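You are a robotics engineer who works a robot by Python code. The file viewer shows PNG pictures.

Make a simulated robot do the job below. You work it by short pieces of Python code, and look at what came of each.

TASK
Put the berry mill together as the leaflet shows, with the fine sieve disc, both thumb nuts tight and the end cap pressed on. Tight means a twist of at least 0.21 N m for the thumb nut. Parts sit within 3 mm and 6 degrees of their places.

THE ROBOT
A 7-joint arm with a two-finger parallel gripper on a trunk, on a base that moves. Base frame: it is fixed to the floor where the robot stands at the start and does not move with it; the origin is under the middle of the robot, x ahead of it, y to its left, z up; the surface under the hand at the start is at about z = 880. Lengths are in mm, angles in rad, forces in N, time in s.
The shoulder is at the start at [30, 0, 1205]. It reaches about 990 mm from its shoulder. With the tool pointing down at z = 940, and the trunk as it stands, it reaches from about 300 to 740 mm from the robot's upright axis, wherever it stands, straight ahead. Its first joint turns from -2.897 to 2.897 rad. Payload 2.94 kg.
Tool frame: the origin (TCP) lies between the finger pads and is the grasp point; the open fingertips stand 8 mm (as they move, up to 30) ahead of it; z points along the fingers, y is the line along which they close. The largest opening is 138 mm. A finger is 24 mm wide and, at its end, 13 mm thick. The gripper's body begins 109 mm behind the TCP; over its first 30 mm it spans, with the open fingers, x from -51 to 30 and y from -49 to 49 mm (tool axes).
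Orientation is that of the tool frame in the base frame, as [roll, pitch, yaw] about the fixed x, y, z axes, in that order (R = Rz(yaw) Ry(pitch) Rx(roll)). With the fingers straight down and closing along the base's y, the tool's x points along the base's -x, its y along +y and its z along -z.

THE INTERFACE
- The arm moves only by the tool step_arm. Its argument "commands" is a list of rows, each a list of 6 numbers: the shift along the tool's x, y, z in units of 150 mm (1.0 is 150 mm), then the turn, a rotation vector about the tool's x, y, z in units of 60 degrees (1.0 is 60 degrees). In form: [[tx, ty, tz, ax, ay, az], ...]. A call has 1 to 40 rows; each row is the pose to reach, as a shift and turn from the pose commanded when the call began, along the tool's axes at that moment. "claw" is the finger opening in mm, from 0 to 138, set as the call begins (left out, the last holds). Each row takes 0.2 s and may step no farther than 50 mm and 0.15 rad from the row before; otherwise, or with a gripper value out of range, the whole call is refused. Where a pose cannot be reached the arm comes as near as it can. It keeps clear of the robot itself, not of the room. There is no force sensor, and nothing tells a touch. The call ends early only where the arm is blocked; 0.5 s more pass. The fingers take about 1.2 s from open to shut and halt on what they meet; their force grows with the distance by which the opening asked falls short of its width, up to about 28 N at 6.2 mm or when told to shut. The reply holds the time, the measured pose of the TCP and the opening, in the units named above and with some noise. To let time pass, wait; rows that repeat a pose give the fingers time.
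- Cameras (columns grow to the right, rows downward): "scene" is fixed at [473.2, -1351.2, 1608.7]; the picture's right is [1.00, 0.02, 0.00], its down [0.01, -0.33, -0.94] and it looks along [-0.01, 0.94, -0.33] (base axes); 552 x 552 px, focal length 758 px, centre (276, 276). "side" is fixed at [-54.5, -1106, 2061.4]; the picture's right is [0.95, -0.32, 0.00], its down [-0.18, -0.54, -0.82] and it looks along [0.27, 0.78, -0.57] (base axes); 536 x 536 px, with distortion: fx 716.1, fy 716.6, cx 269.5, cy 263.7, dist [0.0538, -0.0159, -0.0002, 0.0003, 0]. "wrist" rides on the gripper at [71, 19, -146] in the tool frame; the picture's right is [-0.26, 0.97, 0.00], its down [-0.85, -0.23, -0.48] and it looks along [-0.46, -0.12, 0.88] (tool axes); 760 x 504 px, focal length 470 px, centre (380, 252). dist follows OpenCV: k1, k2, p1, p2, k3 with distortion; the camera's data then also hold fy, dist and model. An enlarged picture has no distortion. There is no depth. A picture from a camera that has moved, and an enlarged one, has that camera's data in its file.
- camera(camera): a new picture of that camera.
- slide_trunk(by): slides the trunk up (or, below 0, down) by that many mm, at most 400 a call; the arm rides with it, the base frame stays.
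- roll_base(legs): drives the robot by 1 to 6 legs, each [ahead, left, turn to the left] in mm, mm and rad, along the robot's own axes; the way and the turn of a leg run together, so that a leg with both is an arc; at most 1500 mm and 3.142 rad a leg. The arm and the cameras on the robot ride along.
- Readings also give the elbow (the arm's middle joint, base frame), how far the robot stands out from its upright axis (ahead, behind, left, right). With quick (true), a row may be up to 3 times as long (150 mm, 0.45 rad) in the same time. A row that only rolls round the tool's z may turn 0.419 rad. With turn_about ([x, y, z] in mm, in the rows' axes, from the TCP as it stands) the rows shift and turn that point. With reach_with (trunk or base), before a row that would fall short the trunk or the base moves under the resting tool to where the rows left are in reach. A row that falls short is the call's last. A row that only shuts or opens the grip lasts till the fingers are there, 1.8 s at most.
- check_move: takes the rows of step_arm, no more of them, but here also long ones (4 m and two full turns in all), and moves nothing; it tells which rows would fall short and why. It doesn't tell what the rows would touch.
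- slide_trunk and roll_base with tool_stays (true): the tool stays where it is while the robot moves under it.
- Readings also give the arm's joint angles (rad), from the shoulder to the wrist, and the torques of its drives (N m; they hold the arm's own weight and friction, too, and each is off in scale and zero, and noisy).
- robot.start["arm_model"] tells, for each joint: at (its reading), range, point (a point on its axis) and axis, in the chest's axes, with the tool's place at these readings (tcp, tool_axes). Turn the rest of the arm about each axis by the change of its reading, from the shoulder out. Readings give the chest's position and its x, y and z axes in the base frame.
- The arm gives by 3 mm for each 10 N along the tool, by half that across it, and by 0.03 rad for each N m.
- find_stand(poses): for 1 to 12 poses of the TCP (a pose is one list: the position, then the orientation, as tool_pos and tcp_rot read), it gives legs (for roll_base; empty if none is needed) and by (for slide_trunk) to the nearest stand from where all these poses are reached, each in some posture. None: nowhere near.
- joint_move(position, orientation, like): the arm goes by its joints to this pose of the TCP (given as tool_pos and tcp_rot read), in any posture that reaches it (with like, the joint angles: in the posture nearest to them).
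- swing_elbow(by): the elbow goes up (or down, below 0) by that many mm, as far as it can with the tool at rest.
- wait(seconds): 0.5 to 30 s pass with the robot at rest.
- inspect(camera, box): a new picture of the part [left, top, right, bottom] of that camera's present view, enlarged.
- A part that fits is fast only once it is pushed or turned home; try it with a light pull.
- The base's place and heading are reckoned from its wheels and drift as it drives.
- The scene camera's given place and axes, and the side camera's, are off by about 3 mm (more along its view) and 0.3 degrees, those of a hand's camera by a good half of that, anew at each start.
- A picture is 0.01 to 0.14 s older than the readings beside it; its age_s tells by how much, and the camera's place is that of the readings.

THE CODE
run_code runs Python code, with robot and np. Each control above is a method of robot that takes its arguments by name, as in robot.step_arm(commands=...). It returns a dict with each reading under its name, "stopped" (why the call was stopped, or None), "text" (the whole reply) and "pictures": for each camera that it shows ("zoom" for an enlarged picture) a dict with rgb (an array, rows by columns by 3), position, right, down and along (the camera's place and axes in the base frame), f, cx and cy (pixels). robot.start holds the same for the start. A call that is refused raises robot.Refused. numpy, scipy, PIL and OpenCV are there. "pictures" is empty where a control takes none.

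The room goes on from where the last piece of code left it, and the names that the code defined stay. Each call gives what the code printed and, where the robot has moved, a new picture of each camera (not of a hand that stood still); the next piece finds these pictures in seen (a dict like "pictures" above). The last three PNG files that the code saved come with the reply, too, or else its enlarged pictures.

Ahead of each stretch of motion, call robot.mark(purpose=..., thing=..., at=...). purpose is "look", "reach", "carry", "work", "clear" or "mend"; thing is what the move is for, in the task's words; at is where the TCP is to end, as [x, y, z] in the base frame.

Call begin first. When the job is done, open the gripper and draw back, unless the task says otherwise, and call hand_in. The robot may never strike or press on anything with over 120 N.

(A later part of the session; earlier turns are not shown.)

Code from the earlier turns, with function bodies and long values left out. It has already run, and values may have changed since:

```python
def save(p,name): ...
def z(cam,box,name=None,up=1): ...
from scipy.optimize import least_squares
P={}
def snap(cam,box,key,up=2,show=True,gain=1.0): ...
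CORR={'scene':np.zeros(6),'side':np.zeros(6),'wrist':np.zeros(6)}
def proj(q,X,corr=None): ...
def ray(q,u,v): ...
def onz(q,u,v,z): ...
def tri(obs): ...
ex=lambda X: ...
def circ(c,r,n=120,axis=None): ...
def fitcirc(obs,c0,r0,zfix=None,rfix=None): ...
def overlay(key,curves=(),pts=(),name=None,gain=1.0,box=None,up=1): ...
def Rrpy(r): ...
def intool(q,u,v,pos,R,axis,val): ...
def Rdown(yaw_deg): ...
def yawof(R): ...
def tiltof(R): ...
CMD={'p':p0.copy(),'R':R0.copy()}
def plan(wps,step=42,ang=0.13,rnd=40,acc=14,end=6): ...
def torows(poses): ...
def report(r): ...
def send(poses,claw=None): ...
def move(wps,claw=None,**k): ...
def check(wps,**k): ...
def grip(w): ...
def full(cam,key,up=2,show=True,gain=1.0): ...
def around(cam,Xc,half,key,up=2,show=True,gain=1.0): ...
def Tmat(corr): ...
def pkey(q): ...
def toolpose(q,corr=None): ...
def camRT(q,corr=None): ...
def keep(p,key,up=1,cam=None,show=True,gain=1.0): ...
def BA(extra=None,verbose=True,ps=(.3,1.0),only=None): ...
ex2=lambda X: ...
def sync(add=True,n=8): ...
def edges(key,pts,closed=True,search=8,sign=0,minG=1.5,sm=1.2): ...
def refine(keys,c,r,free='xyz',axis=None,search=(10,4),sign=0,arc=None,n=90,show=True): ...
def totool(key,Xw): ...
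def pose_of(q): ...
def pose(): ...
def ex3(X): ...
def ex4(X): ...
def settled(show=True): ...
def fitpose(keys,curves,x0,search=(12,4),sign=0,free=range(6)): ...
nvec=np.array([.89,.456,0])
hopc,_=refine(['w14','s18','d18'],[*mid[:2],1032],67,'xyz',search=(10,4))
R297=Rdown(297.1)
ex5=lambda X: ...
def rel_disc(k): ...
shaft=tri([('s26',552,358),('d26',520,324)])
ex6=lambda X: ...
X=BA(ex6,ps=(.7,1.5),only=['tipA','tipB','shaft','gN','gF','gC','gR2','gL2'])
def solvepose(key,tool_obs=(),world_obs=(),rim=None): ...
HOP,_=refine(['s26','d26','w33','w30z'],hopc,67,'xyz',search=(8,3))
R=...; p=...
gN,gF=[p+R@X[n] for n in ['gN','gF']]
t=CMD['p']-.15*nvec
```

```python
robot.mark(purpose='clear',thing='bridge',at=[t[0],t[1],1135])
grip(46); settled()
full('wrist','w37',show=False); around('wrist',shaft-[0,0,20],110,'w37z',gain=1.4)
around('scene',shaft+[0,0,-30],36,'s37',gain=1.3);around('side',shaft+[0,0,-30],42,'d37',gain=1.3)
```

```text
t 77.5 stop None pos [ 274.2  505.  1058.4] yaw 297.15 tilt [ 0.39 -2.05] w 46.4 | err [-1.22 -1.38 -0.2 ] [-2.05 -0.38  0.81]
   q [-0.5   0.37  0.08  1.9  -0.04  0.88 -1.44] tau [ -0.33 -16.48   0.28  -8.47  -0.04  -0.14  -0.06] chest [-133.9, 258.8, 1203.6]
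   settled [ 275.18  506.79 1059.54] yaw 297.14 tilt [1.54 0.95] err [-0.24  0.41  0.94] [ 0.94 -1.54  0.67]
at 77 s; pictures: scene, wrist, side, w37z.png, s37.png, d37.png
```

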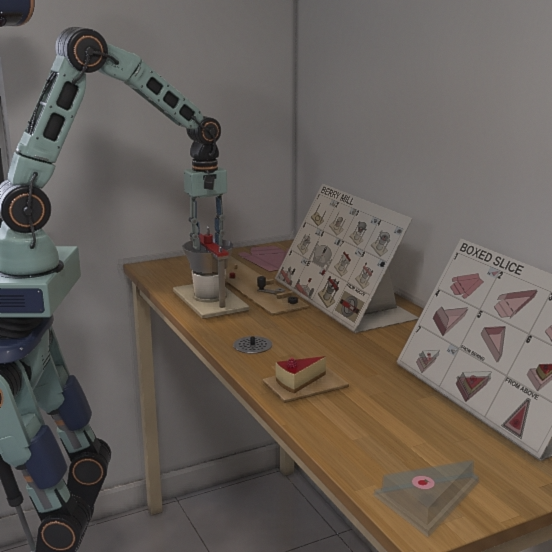

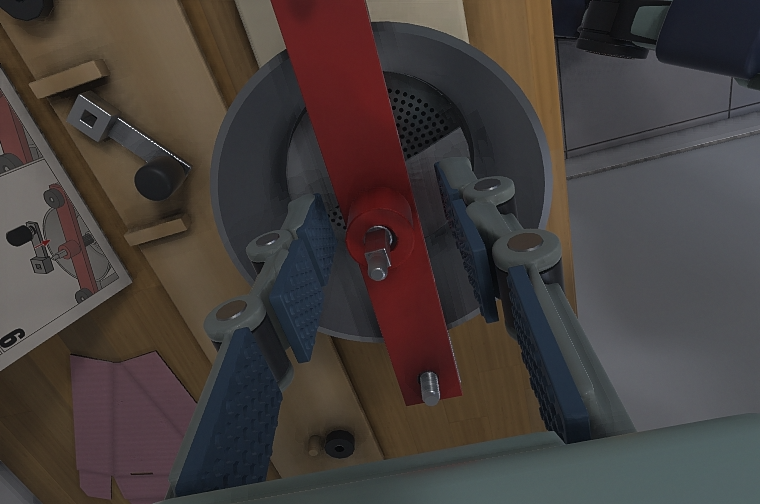

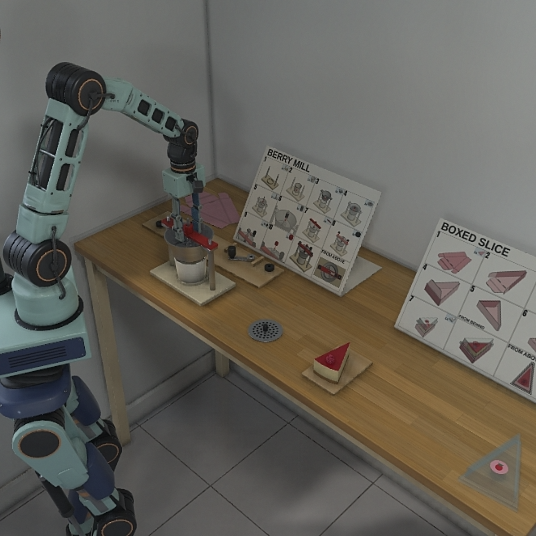

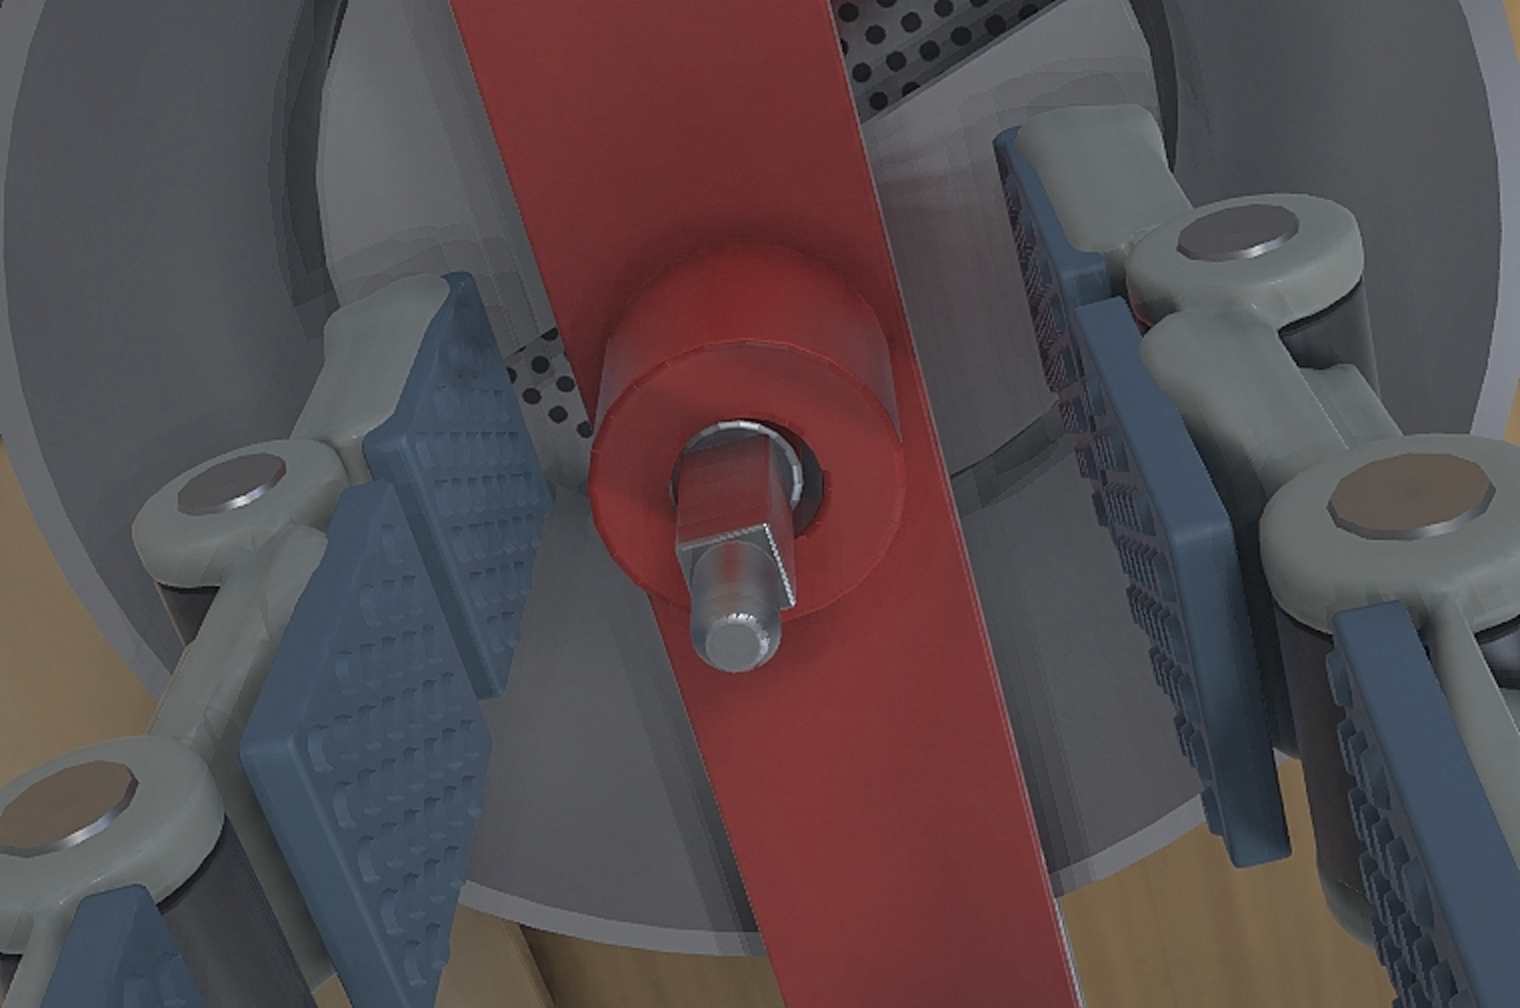

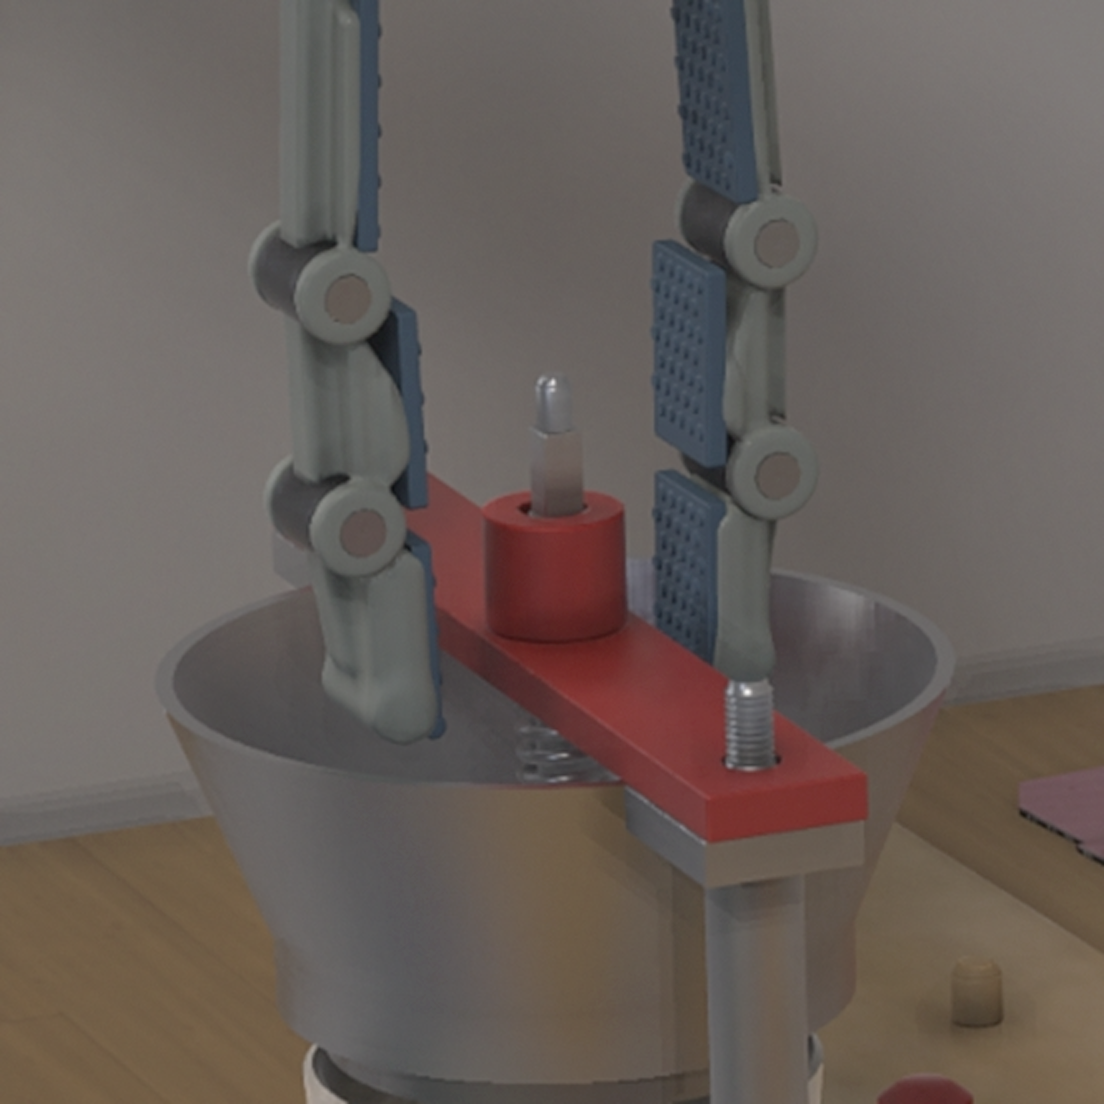

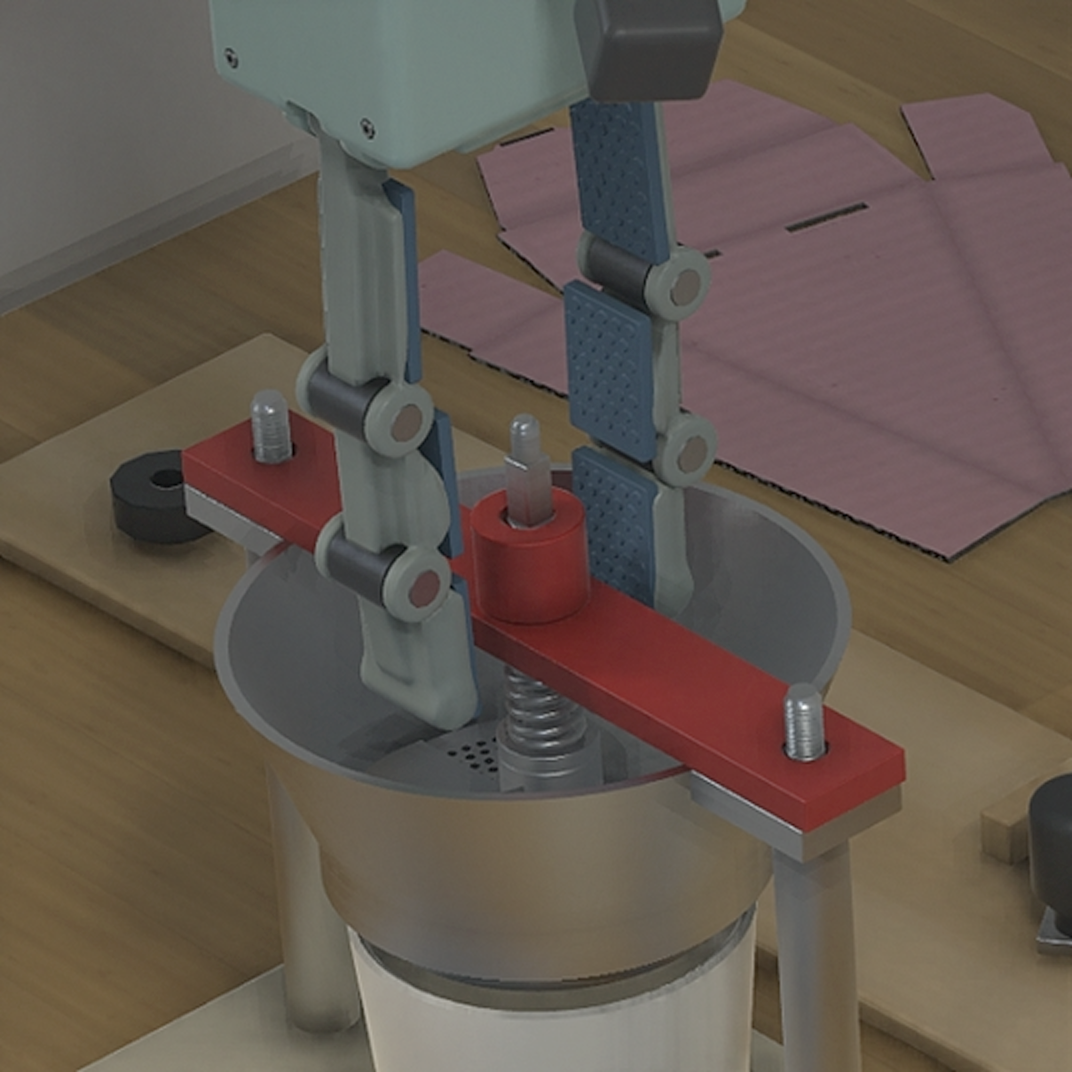

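```python
def polyfit12(key,uvs,zt):
    pts=np.array([onz(key,u,v,zt) for u,v in uvs]); 
    s=least_squares(lambda x:np.hypot(*(pts[:,:2]-x[:2]).T)-x[2],[*pts[:,:2].mean(0),15]).x
    a=np.arctan2(*(pts[:,:2]-s[:2]).T[::-1]); ph=np.degrees(np.angle(np.exp(12j*a).mean()))/12
    print('nut',s,'corner phase',ph,'flat normals at',(ph+15)%30,'+30k',abs(np.exp(12j*a).mean())); return np.r_[s[:2],zt],(ph+15)%30
nN,phN=polyfit12('w26z',[(114,512),(121,440),(177,379),(255,363),(331,381),(388,433),(408,500),(398,572),(350,622),(277,639),(202,624),(143,580)],X['nutN'][2])
yN=phN+30*round((305-phN)/30); RN=Rdown(yN); print(yN)
c0=CMD['p'].copy(); nN=X['nutN'].copy()
robot.mark(purpose='reach',thing='first thumb nut',at=[nN[0],nN[1],919])
move([([c0[0],c0[1],1148],R297),([nN[0]-30,nN[1]+4,1130],RN),([nN[0],nN[1],1020],RN),([nN[0],nN[1],945],RN)],rnd=32,end=4); settled()
full('wrist','w38',show=False); around('wrist',nN,100,'w38z',gain=1.5)
around('scene',nN+[0,0,15],24,'s38',gain=1.3); around('scene',shaft+[0,0,-30],36,'s38b',show=False);around('side',shaft+[0,0,-30],42,'d38b',gain=1.3)
```

```text
nut [493.01 474.23  14.64] corner phase 12.128838386249804 flat normals at 27.128838386249804 +30k 0.9158298512487558
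297.1288383862498
t 80.5 stop None pos [491.3 470.9 944.7] yaw 297.15 tilt [ 0.39 -2.05] w 45.9 | err [-1.72 -3.38 -0.3 ] [-2.05 -0.38  0.31]
   q [-0.31  0.99  0.04  1.15 -0.04  1.01 -1.68] tau [ -0.33 -25.75   0.06  -9.07  -0.03  -0.23   0.  ] chest [-133.9, 258.8, 1203.3]
   settled [492.11 471.38 944.09] yaw 297.17 tilt [ 2.02 -1.15] err [-0.91 -2.9  -0.91] [-1.15 -2.02  0.73]
at 80 s; pictures: scene, wrist, side, w38z.png, s38.png, d38b.png
```

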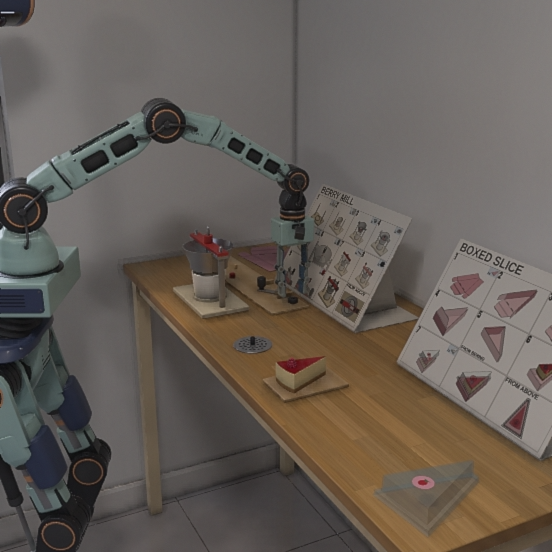

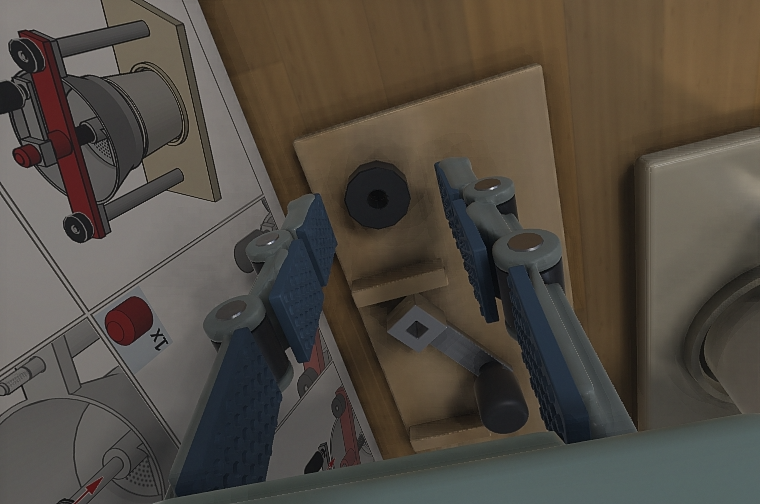

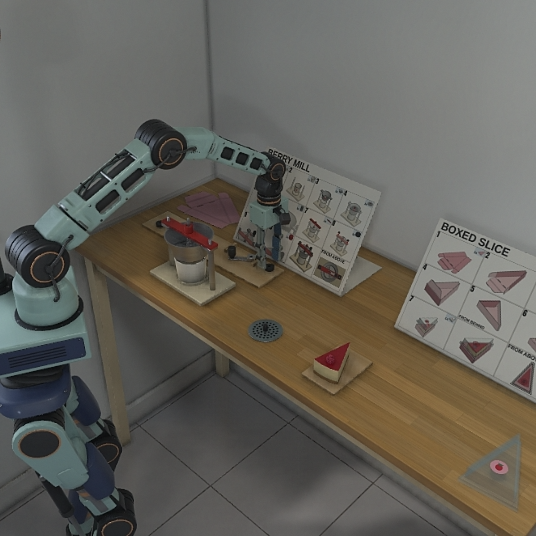

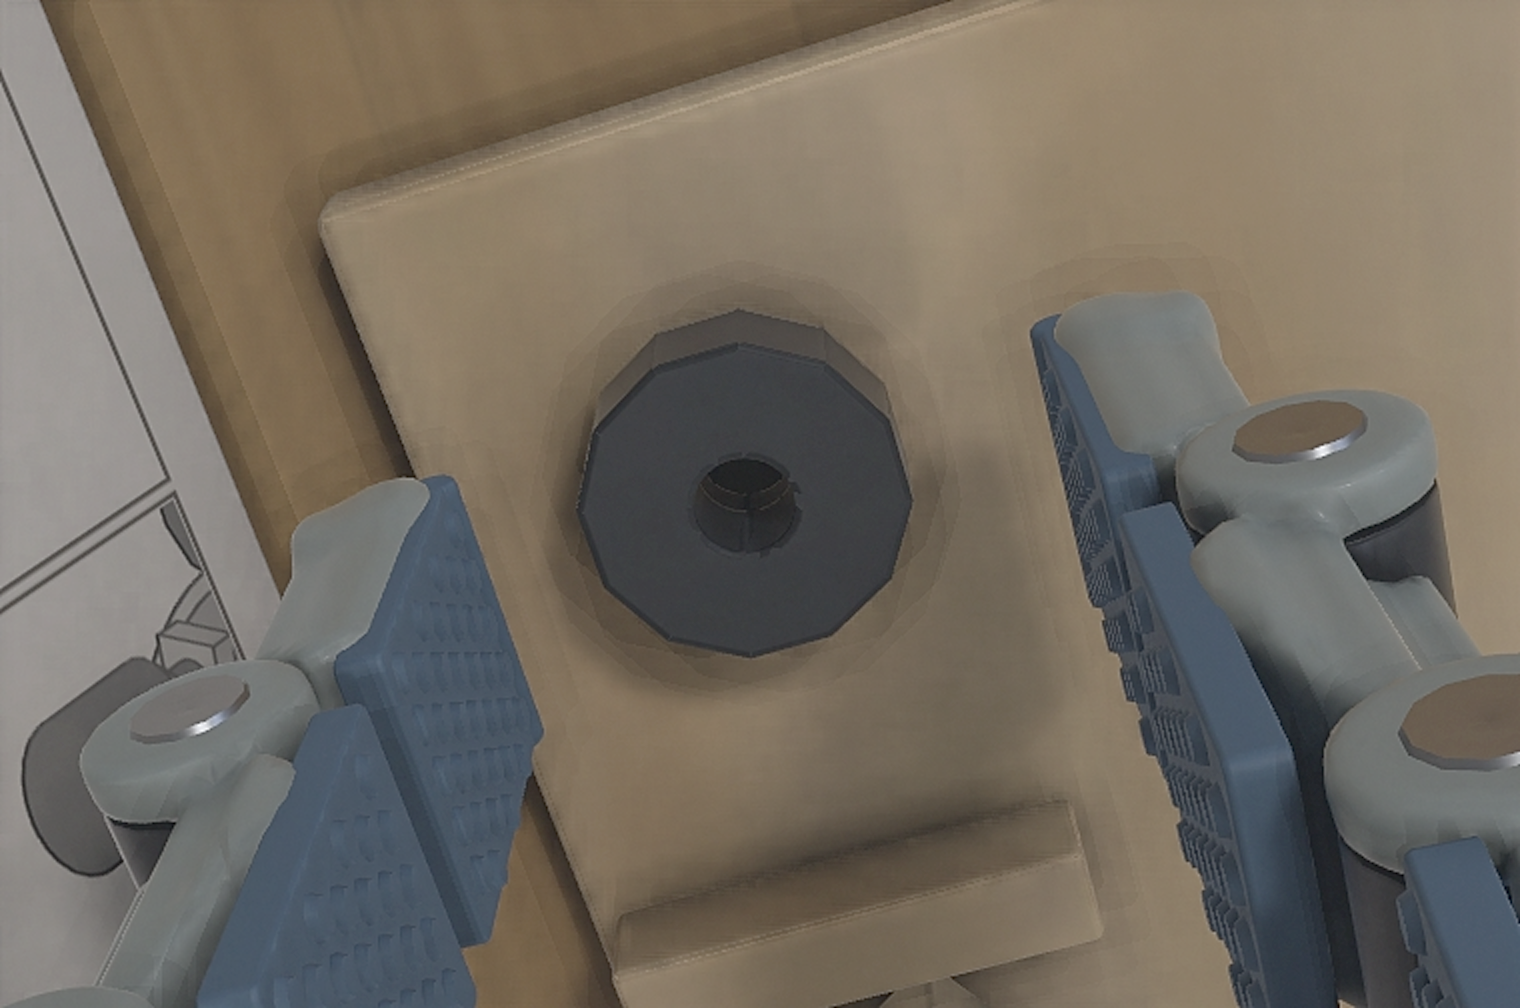

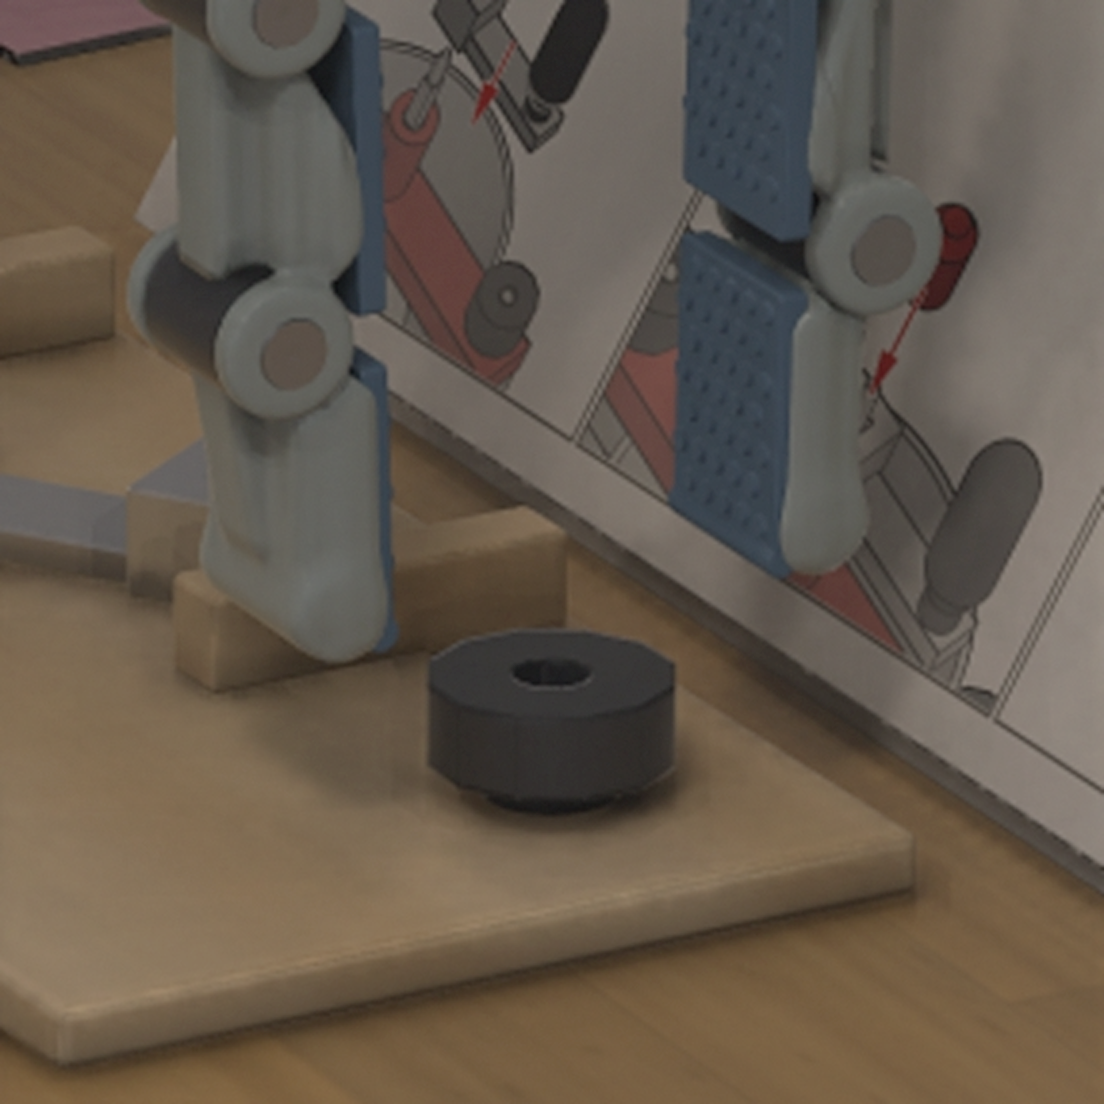

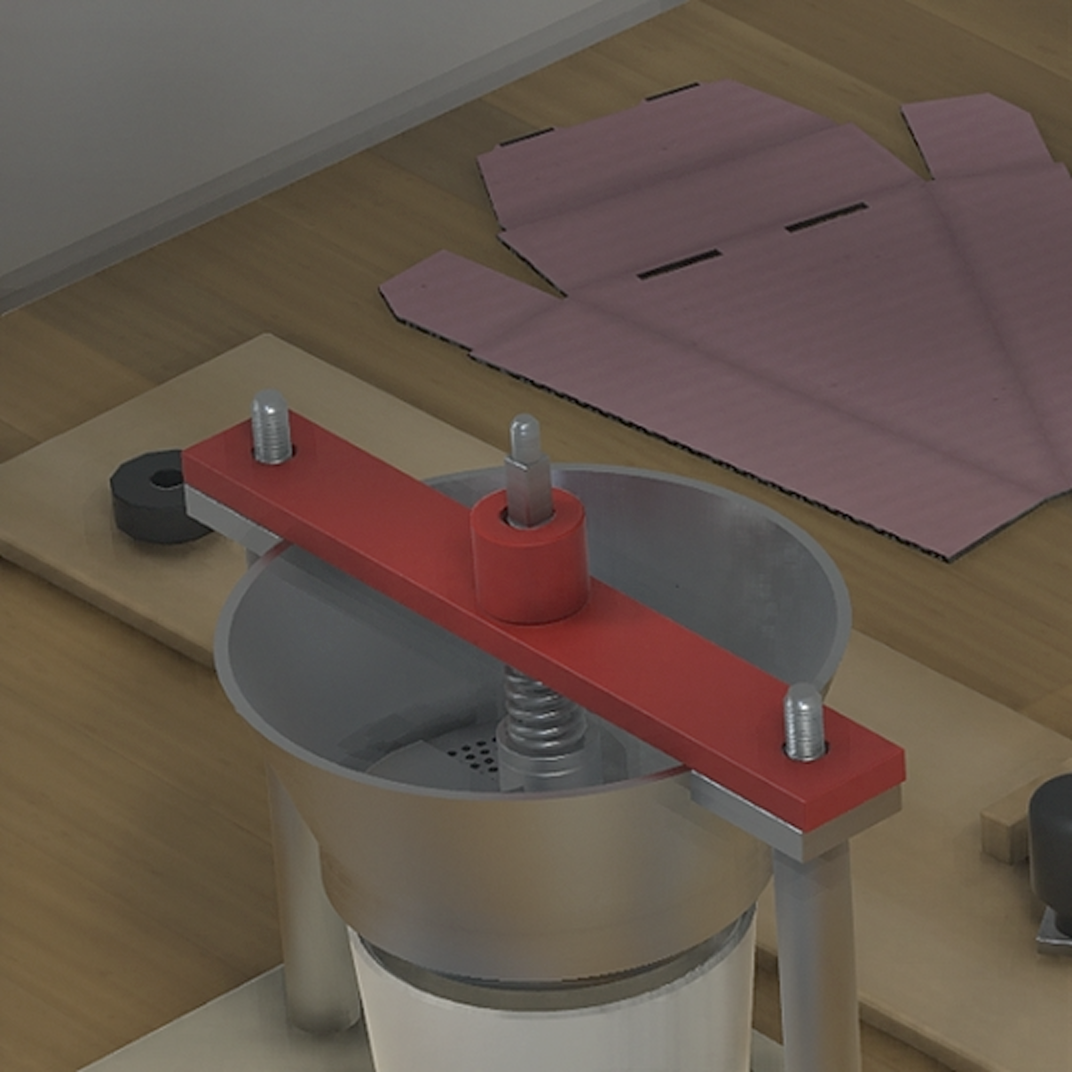

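```python
def poly12(R0=14.64,ph=0,sub=4):
    a=np.radians(ph+30*np.arange(13)); c=np.c_[R0*np.cos(a),R0*np.sin(a),0*a]
    return np.concatenate([c[i]+(c[i+1]-c[i])*((np.arange(sub)+.5)/sub*.7+.15)[:,None] for i in range(12)])
cs=[(578,511),(594,433),(654,366),(741,343),(828,361),(892,419),(913,499),(892,577),(832,636),(751,657),(668,639),(604,586)]
p,R=solvepose('w38z',[('s38',X['bR2']+[0,1,0],294,352),('s38',X['bL2']-[0,1,0],883,249)],[('w38z',X['nutN'],747,503)])
c,ph=polyfit12('w38z',cs,X['nutN'][2]); print(totool('w38z',c))
off=c-p; t=CMD['p']+[.6*off[0],.6*off[1],0]; zt=CMD['p'][2]+(899.6-11.5+31.3-p[2]); print(zt)
move([([t[0],t[1],937],RN),([t[0],t[1],zt],RN)],step=11,rnd=4,end=3); settled()
around('wrist',nN,100,'w39z',gain=1.5)
```

```text
pose [490.95 471.22 944.23] yaw 297.16 tilt [ 2.85 -1.14] corr [-1.15 -0.15  0.14  0.02 -0.83 -0.17] maxres 0.7 cmd err [-2.06 -3.05 -0.77]
nut [492.98 474.47  14.51] corner phase 13.88093512103345 flat normals at 28.880935121033453 +30k 0.994966065232801
[-2.06 -3.2  44.28]
920.1706074924359
t 81.5 stop None pos [493.3 476.9 918.6] yaw 297.26 tilt [ 0.39 -2.05] w 45.9 | err [-0.94  0.68 -1.57] [-2.05 -0.39  2.31]
   q [-0.32  1.03  0.05  1.13 -0.05  0.98 -1.67] tau [ -0.14 -25.99   0.52  -8.68  -0.03  -0.27   0.05] chest [-133.9, 258.9, 1203.3]
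   settled [492.05 475.97 918.95] yaw 297.16 tilt [ 0.81 -0.55] err [-2.19 -0.25 -1.22] [-0.55 -0.81  0.51]
at 82 s; pictures: scene, wrist, side, w39z.png
```

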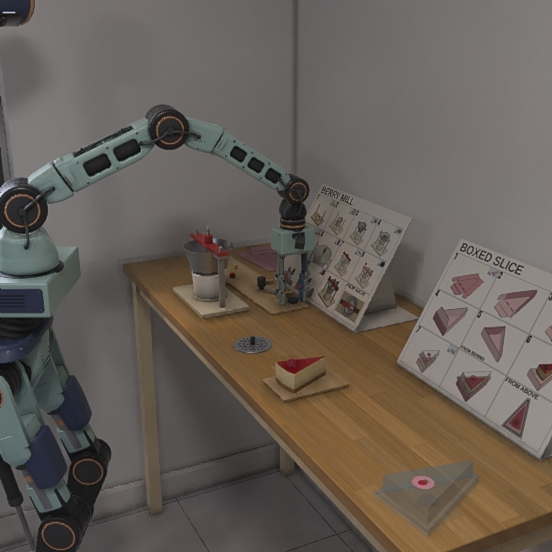

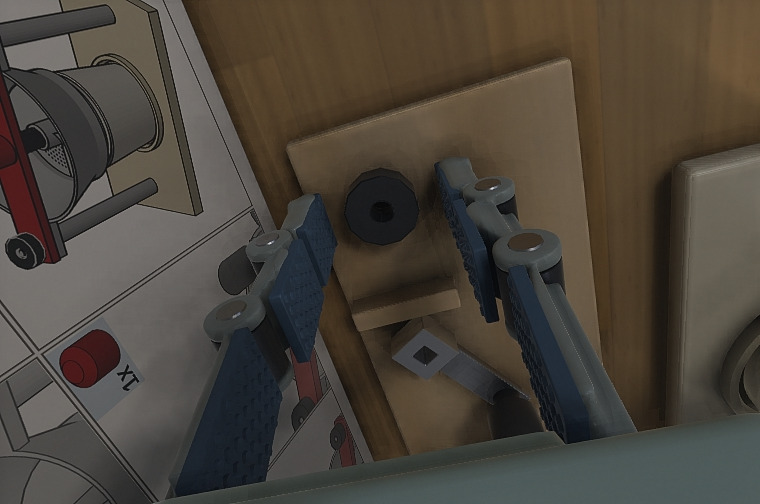

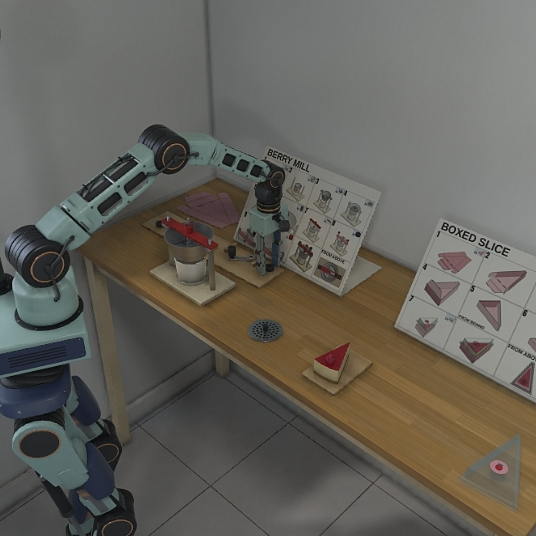

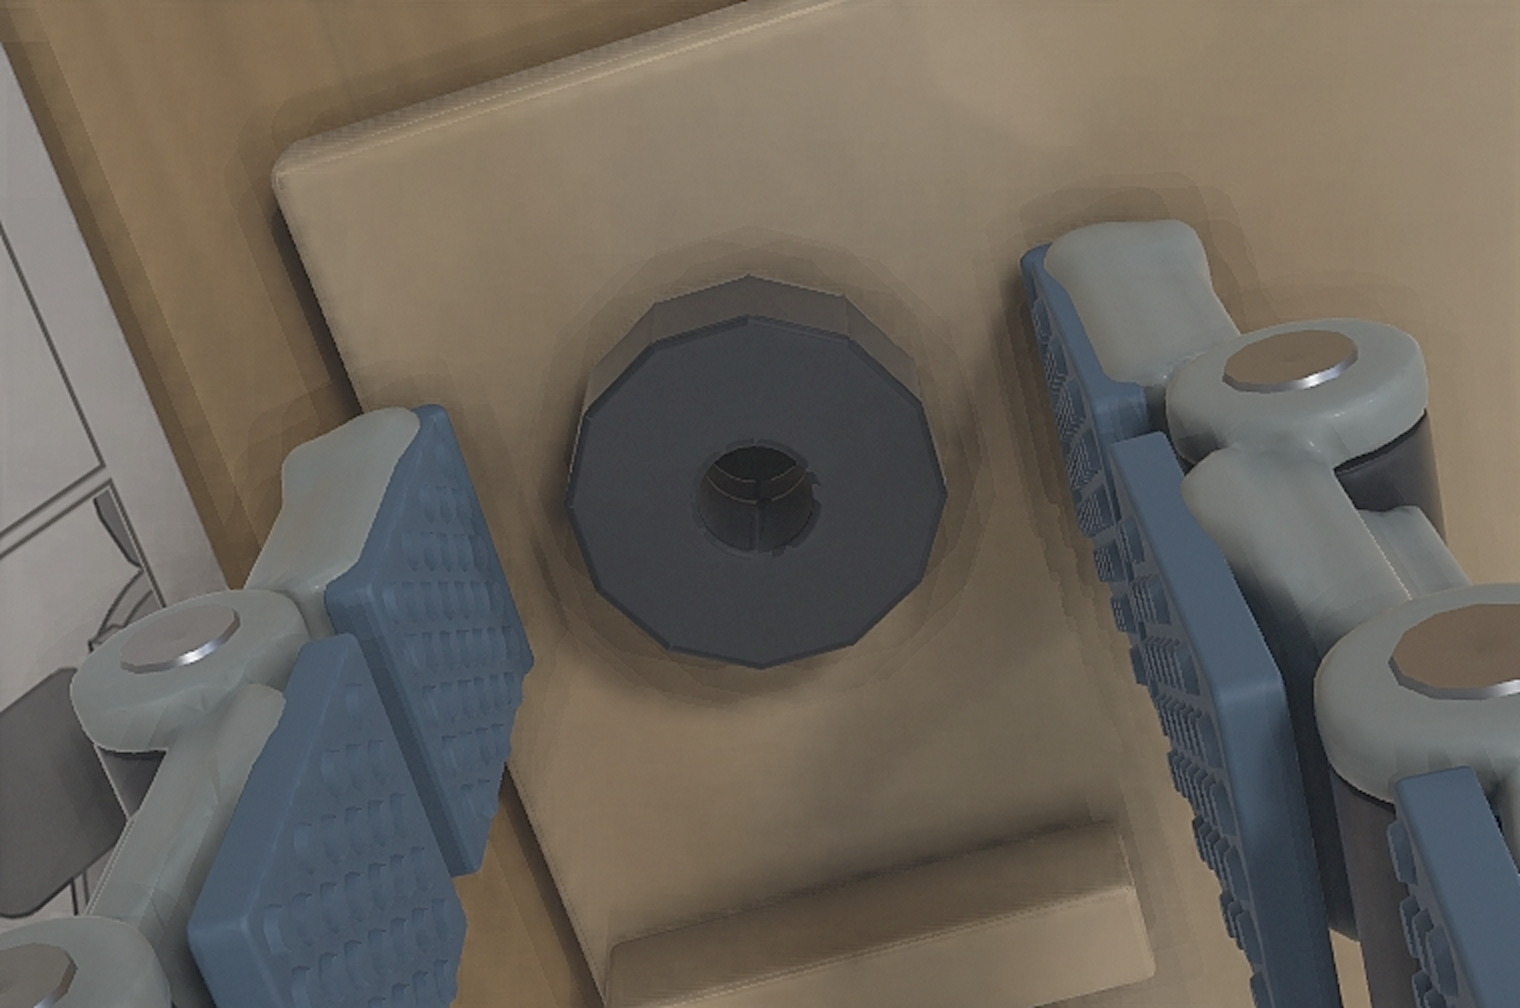

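```python
def nutfit(key,uvs,z0):
    def pts(z): return np.array([onz(key,u,v,z) for u,v in uvs])
    s=least_squares(lambda x:np.hypot(*(pts(x[2])[:,:2]-x[:2]).T)-14.51,[*pts(z0)[:,:2].mean(0),z0]).x
    a=np.arctan2(*(pts(s[2])[:,:2]-s[:2]).T[::-1]); ph=np.degrees(np.angle(np.exp(12j*a).mean()))/12
    print('nut',s,'in tool',totool(key,s),'flats',(ph+15)%30); return s,(ph+15)%30
c,_=nutfit('w39z',[(565,506),(582,417),(651,341),(750,315),(850,335),(924,402),(947,493),(921,580),(853,645),(762,668),(668,649),(596,591)],899.6)
grip(0); settled()
around('wrist',nN,100,'w40z',gain=1.5)
```

```text
nut [493.46 473.79 900.41] in tool [ 2.57 -0.26 18.54] flats 28.973029537498334
t 82.3 stop None pos [493.8 475.  919.9] yaw 297.26 tilt [ 1.44 -1.51] w 27.9 | err [-0.44 -1.22 -0.27] [-1.51 -1.44  2.31]
   q [-0.32  1.03  0.05  1.14 -0.05  0.97 -1.67] tau [ -0.35 -25.23   0.78  -9.61  -0.04   0.     0.03] chest [-133.9, 258.8, 1203.3]
   settled [491.88 476.19 918.36] yaw 297.25 tilt [1.19 1.12] err [-2.35 -0.03 -1.81] [ 1.12 -1.19  2.14]
at 82 s; pictures: scene, wrist, side, w40z.png
```

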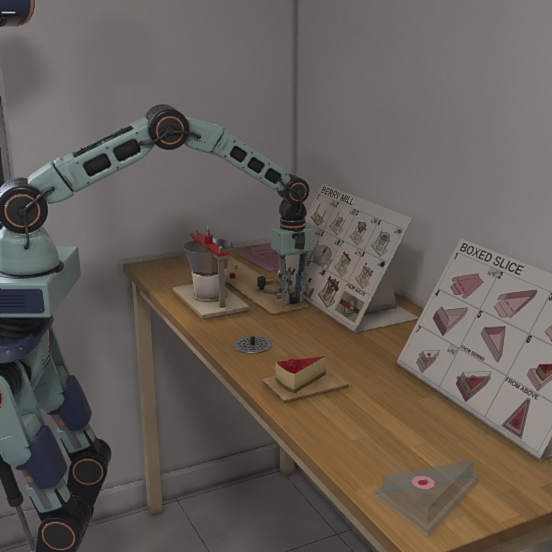

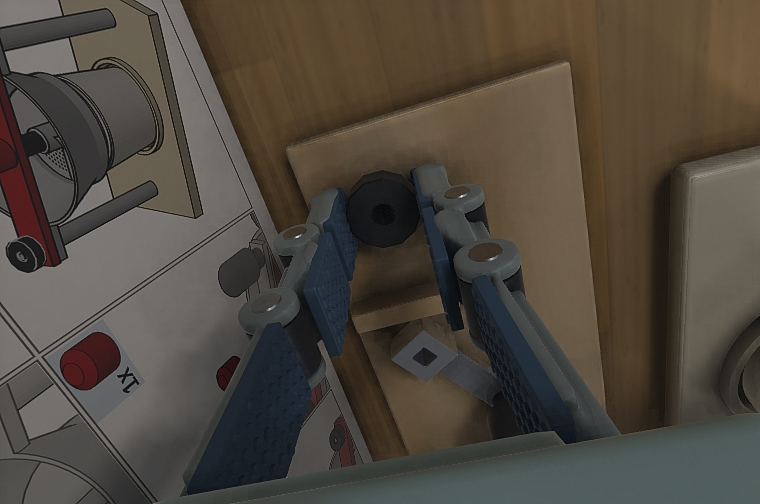

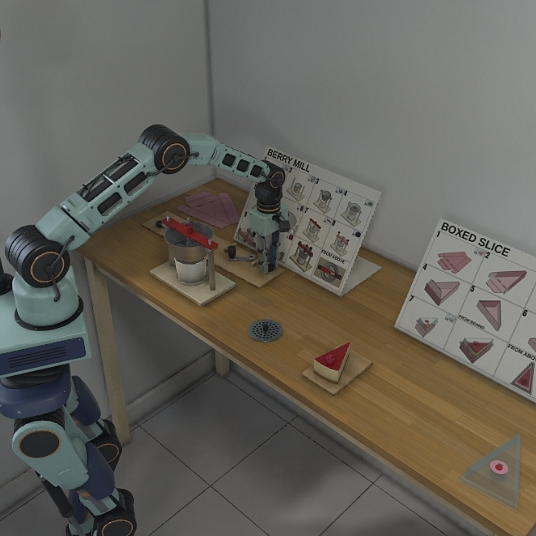

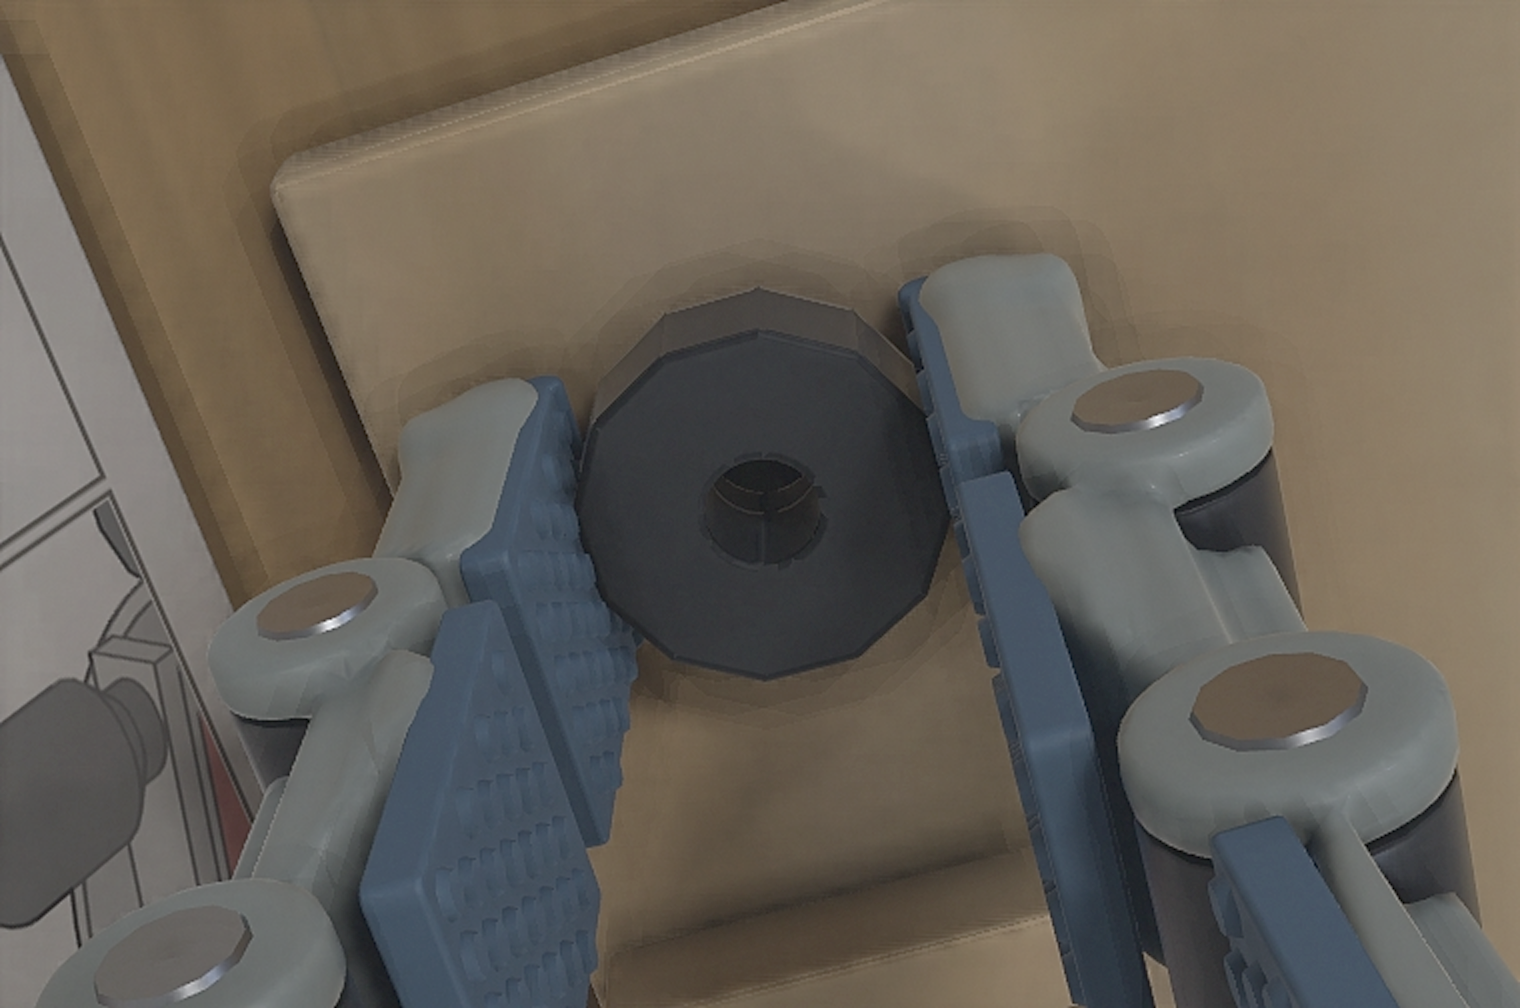

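```python
c,_=nutfit('w40z',[(576,519),(592,430),(660,356),(759,329),(858,349),(930,416),(927,593),(860,658),(766,681),(673,661),(603,603)],899.6)
nut_t=totool('w40z',c); A=X['tipA'].copy(); B=X['tipB'].copy()
R5=Rdown(365); t=A-R5@(nut_t+[0,0,15])+[0,0,6]; print(t)
robot.mark(purpose='carry',thing='first thumb nut',at=[t[0],t[1],1077])
c0=CMD['p'].copy()
move([([c0[0],c0[1],1000],RN),([c0[0]-70,c0[1]-18,1125],Rdown(335)),([t[0],t[1],1125],R5),(t,R5,12)],rnd=35,end=4); settled()
full('wrist','w41',gain=1.4)
around('scene',A+[0,0,25],26,'s41',gain=1.4);around('side',A+[0,0,25],26,'d41',gain=1.4)
```

```text
nut [492.45 475.05 899.75] in tool [ 1.28  0.05 18.62] flats 28.804921488488816
[ 312.18  429.73 1094.54]
t 85.9 stop None pos [ 311.6  429.9 1094.5] yaw 5.04 tilt [1.76 2.76] w 27.9 | err [-0.58  0.17 -0.04] [ 2.76 -1.77  0.74]
   q [-0.1   0.33  0.34  1.86 -0.12  0.97 -2.73] tau [ -0.36 -14.73   1.15  -9.15  -0.09  -0.28   0.04] chest [-133.9, 258.8, 1203.7]
   settled [ 309.99  429.36 1094.73] yaw 5.08 tilt [1.49 3.03] err [-2.19 -0.37  0.19] [ 3.02 -1.49  1.34]
at 86 s; pictures: scene, wrist, side, w41.png, s41.png, d41.png
```

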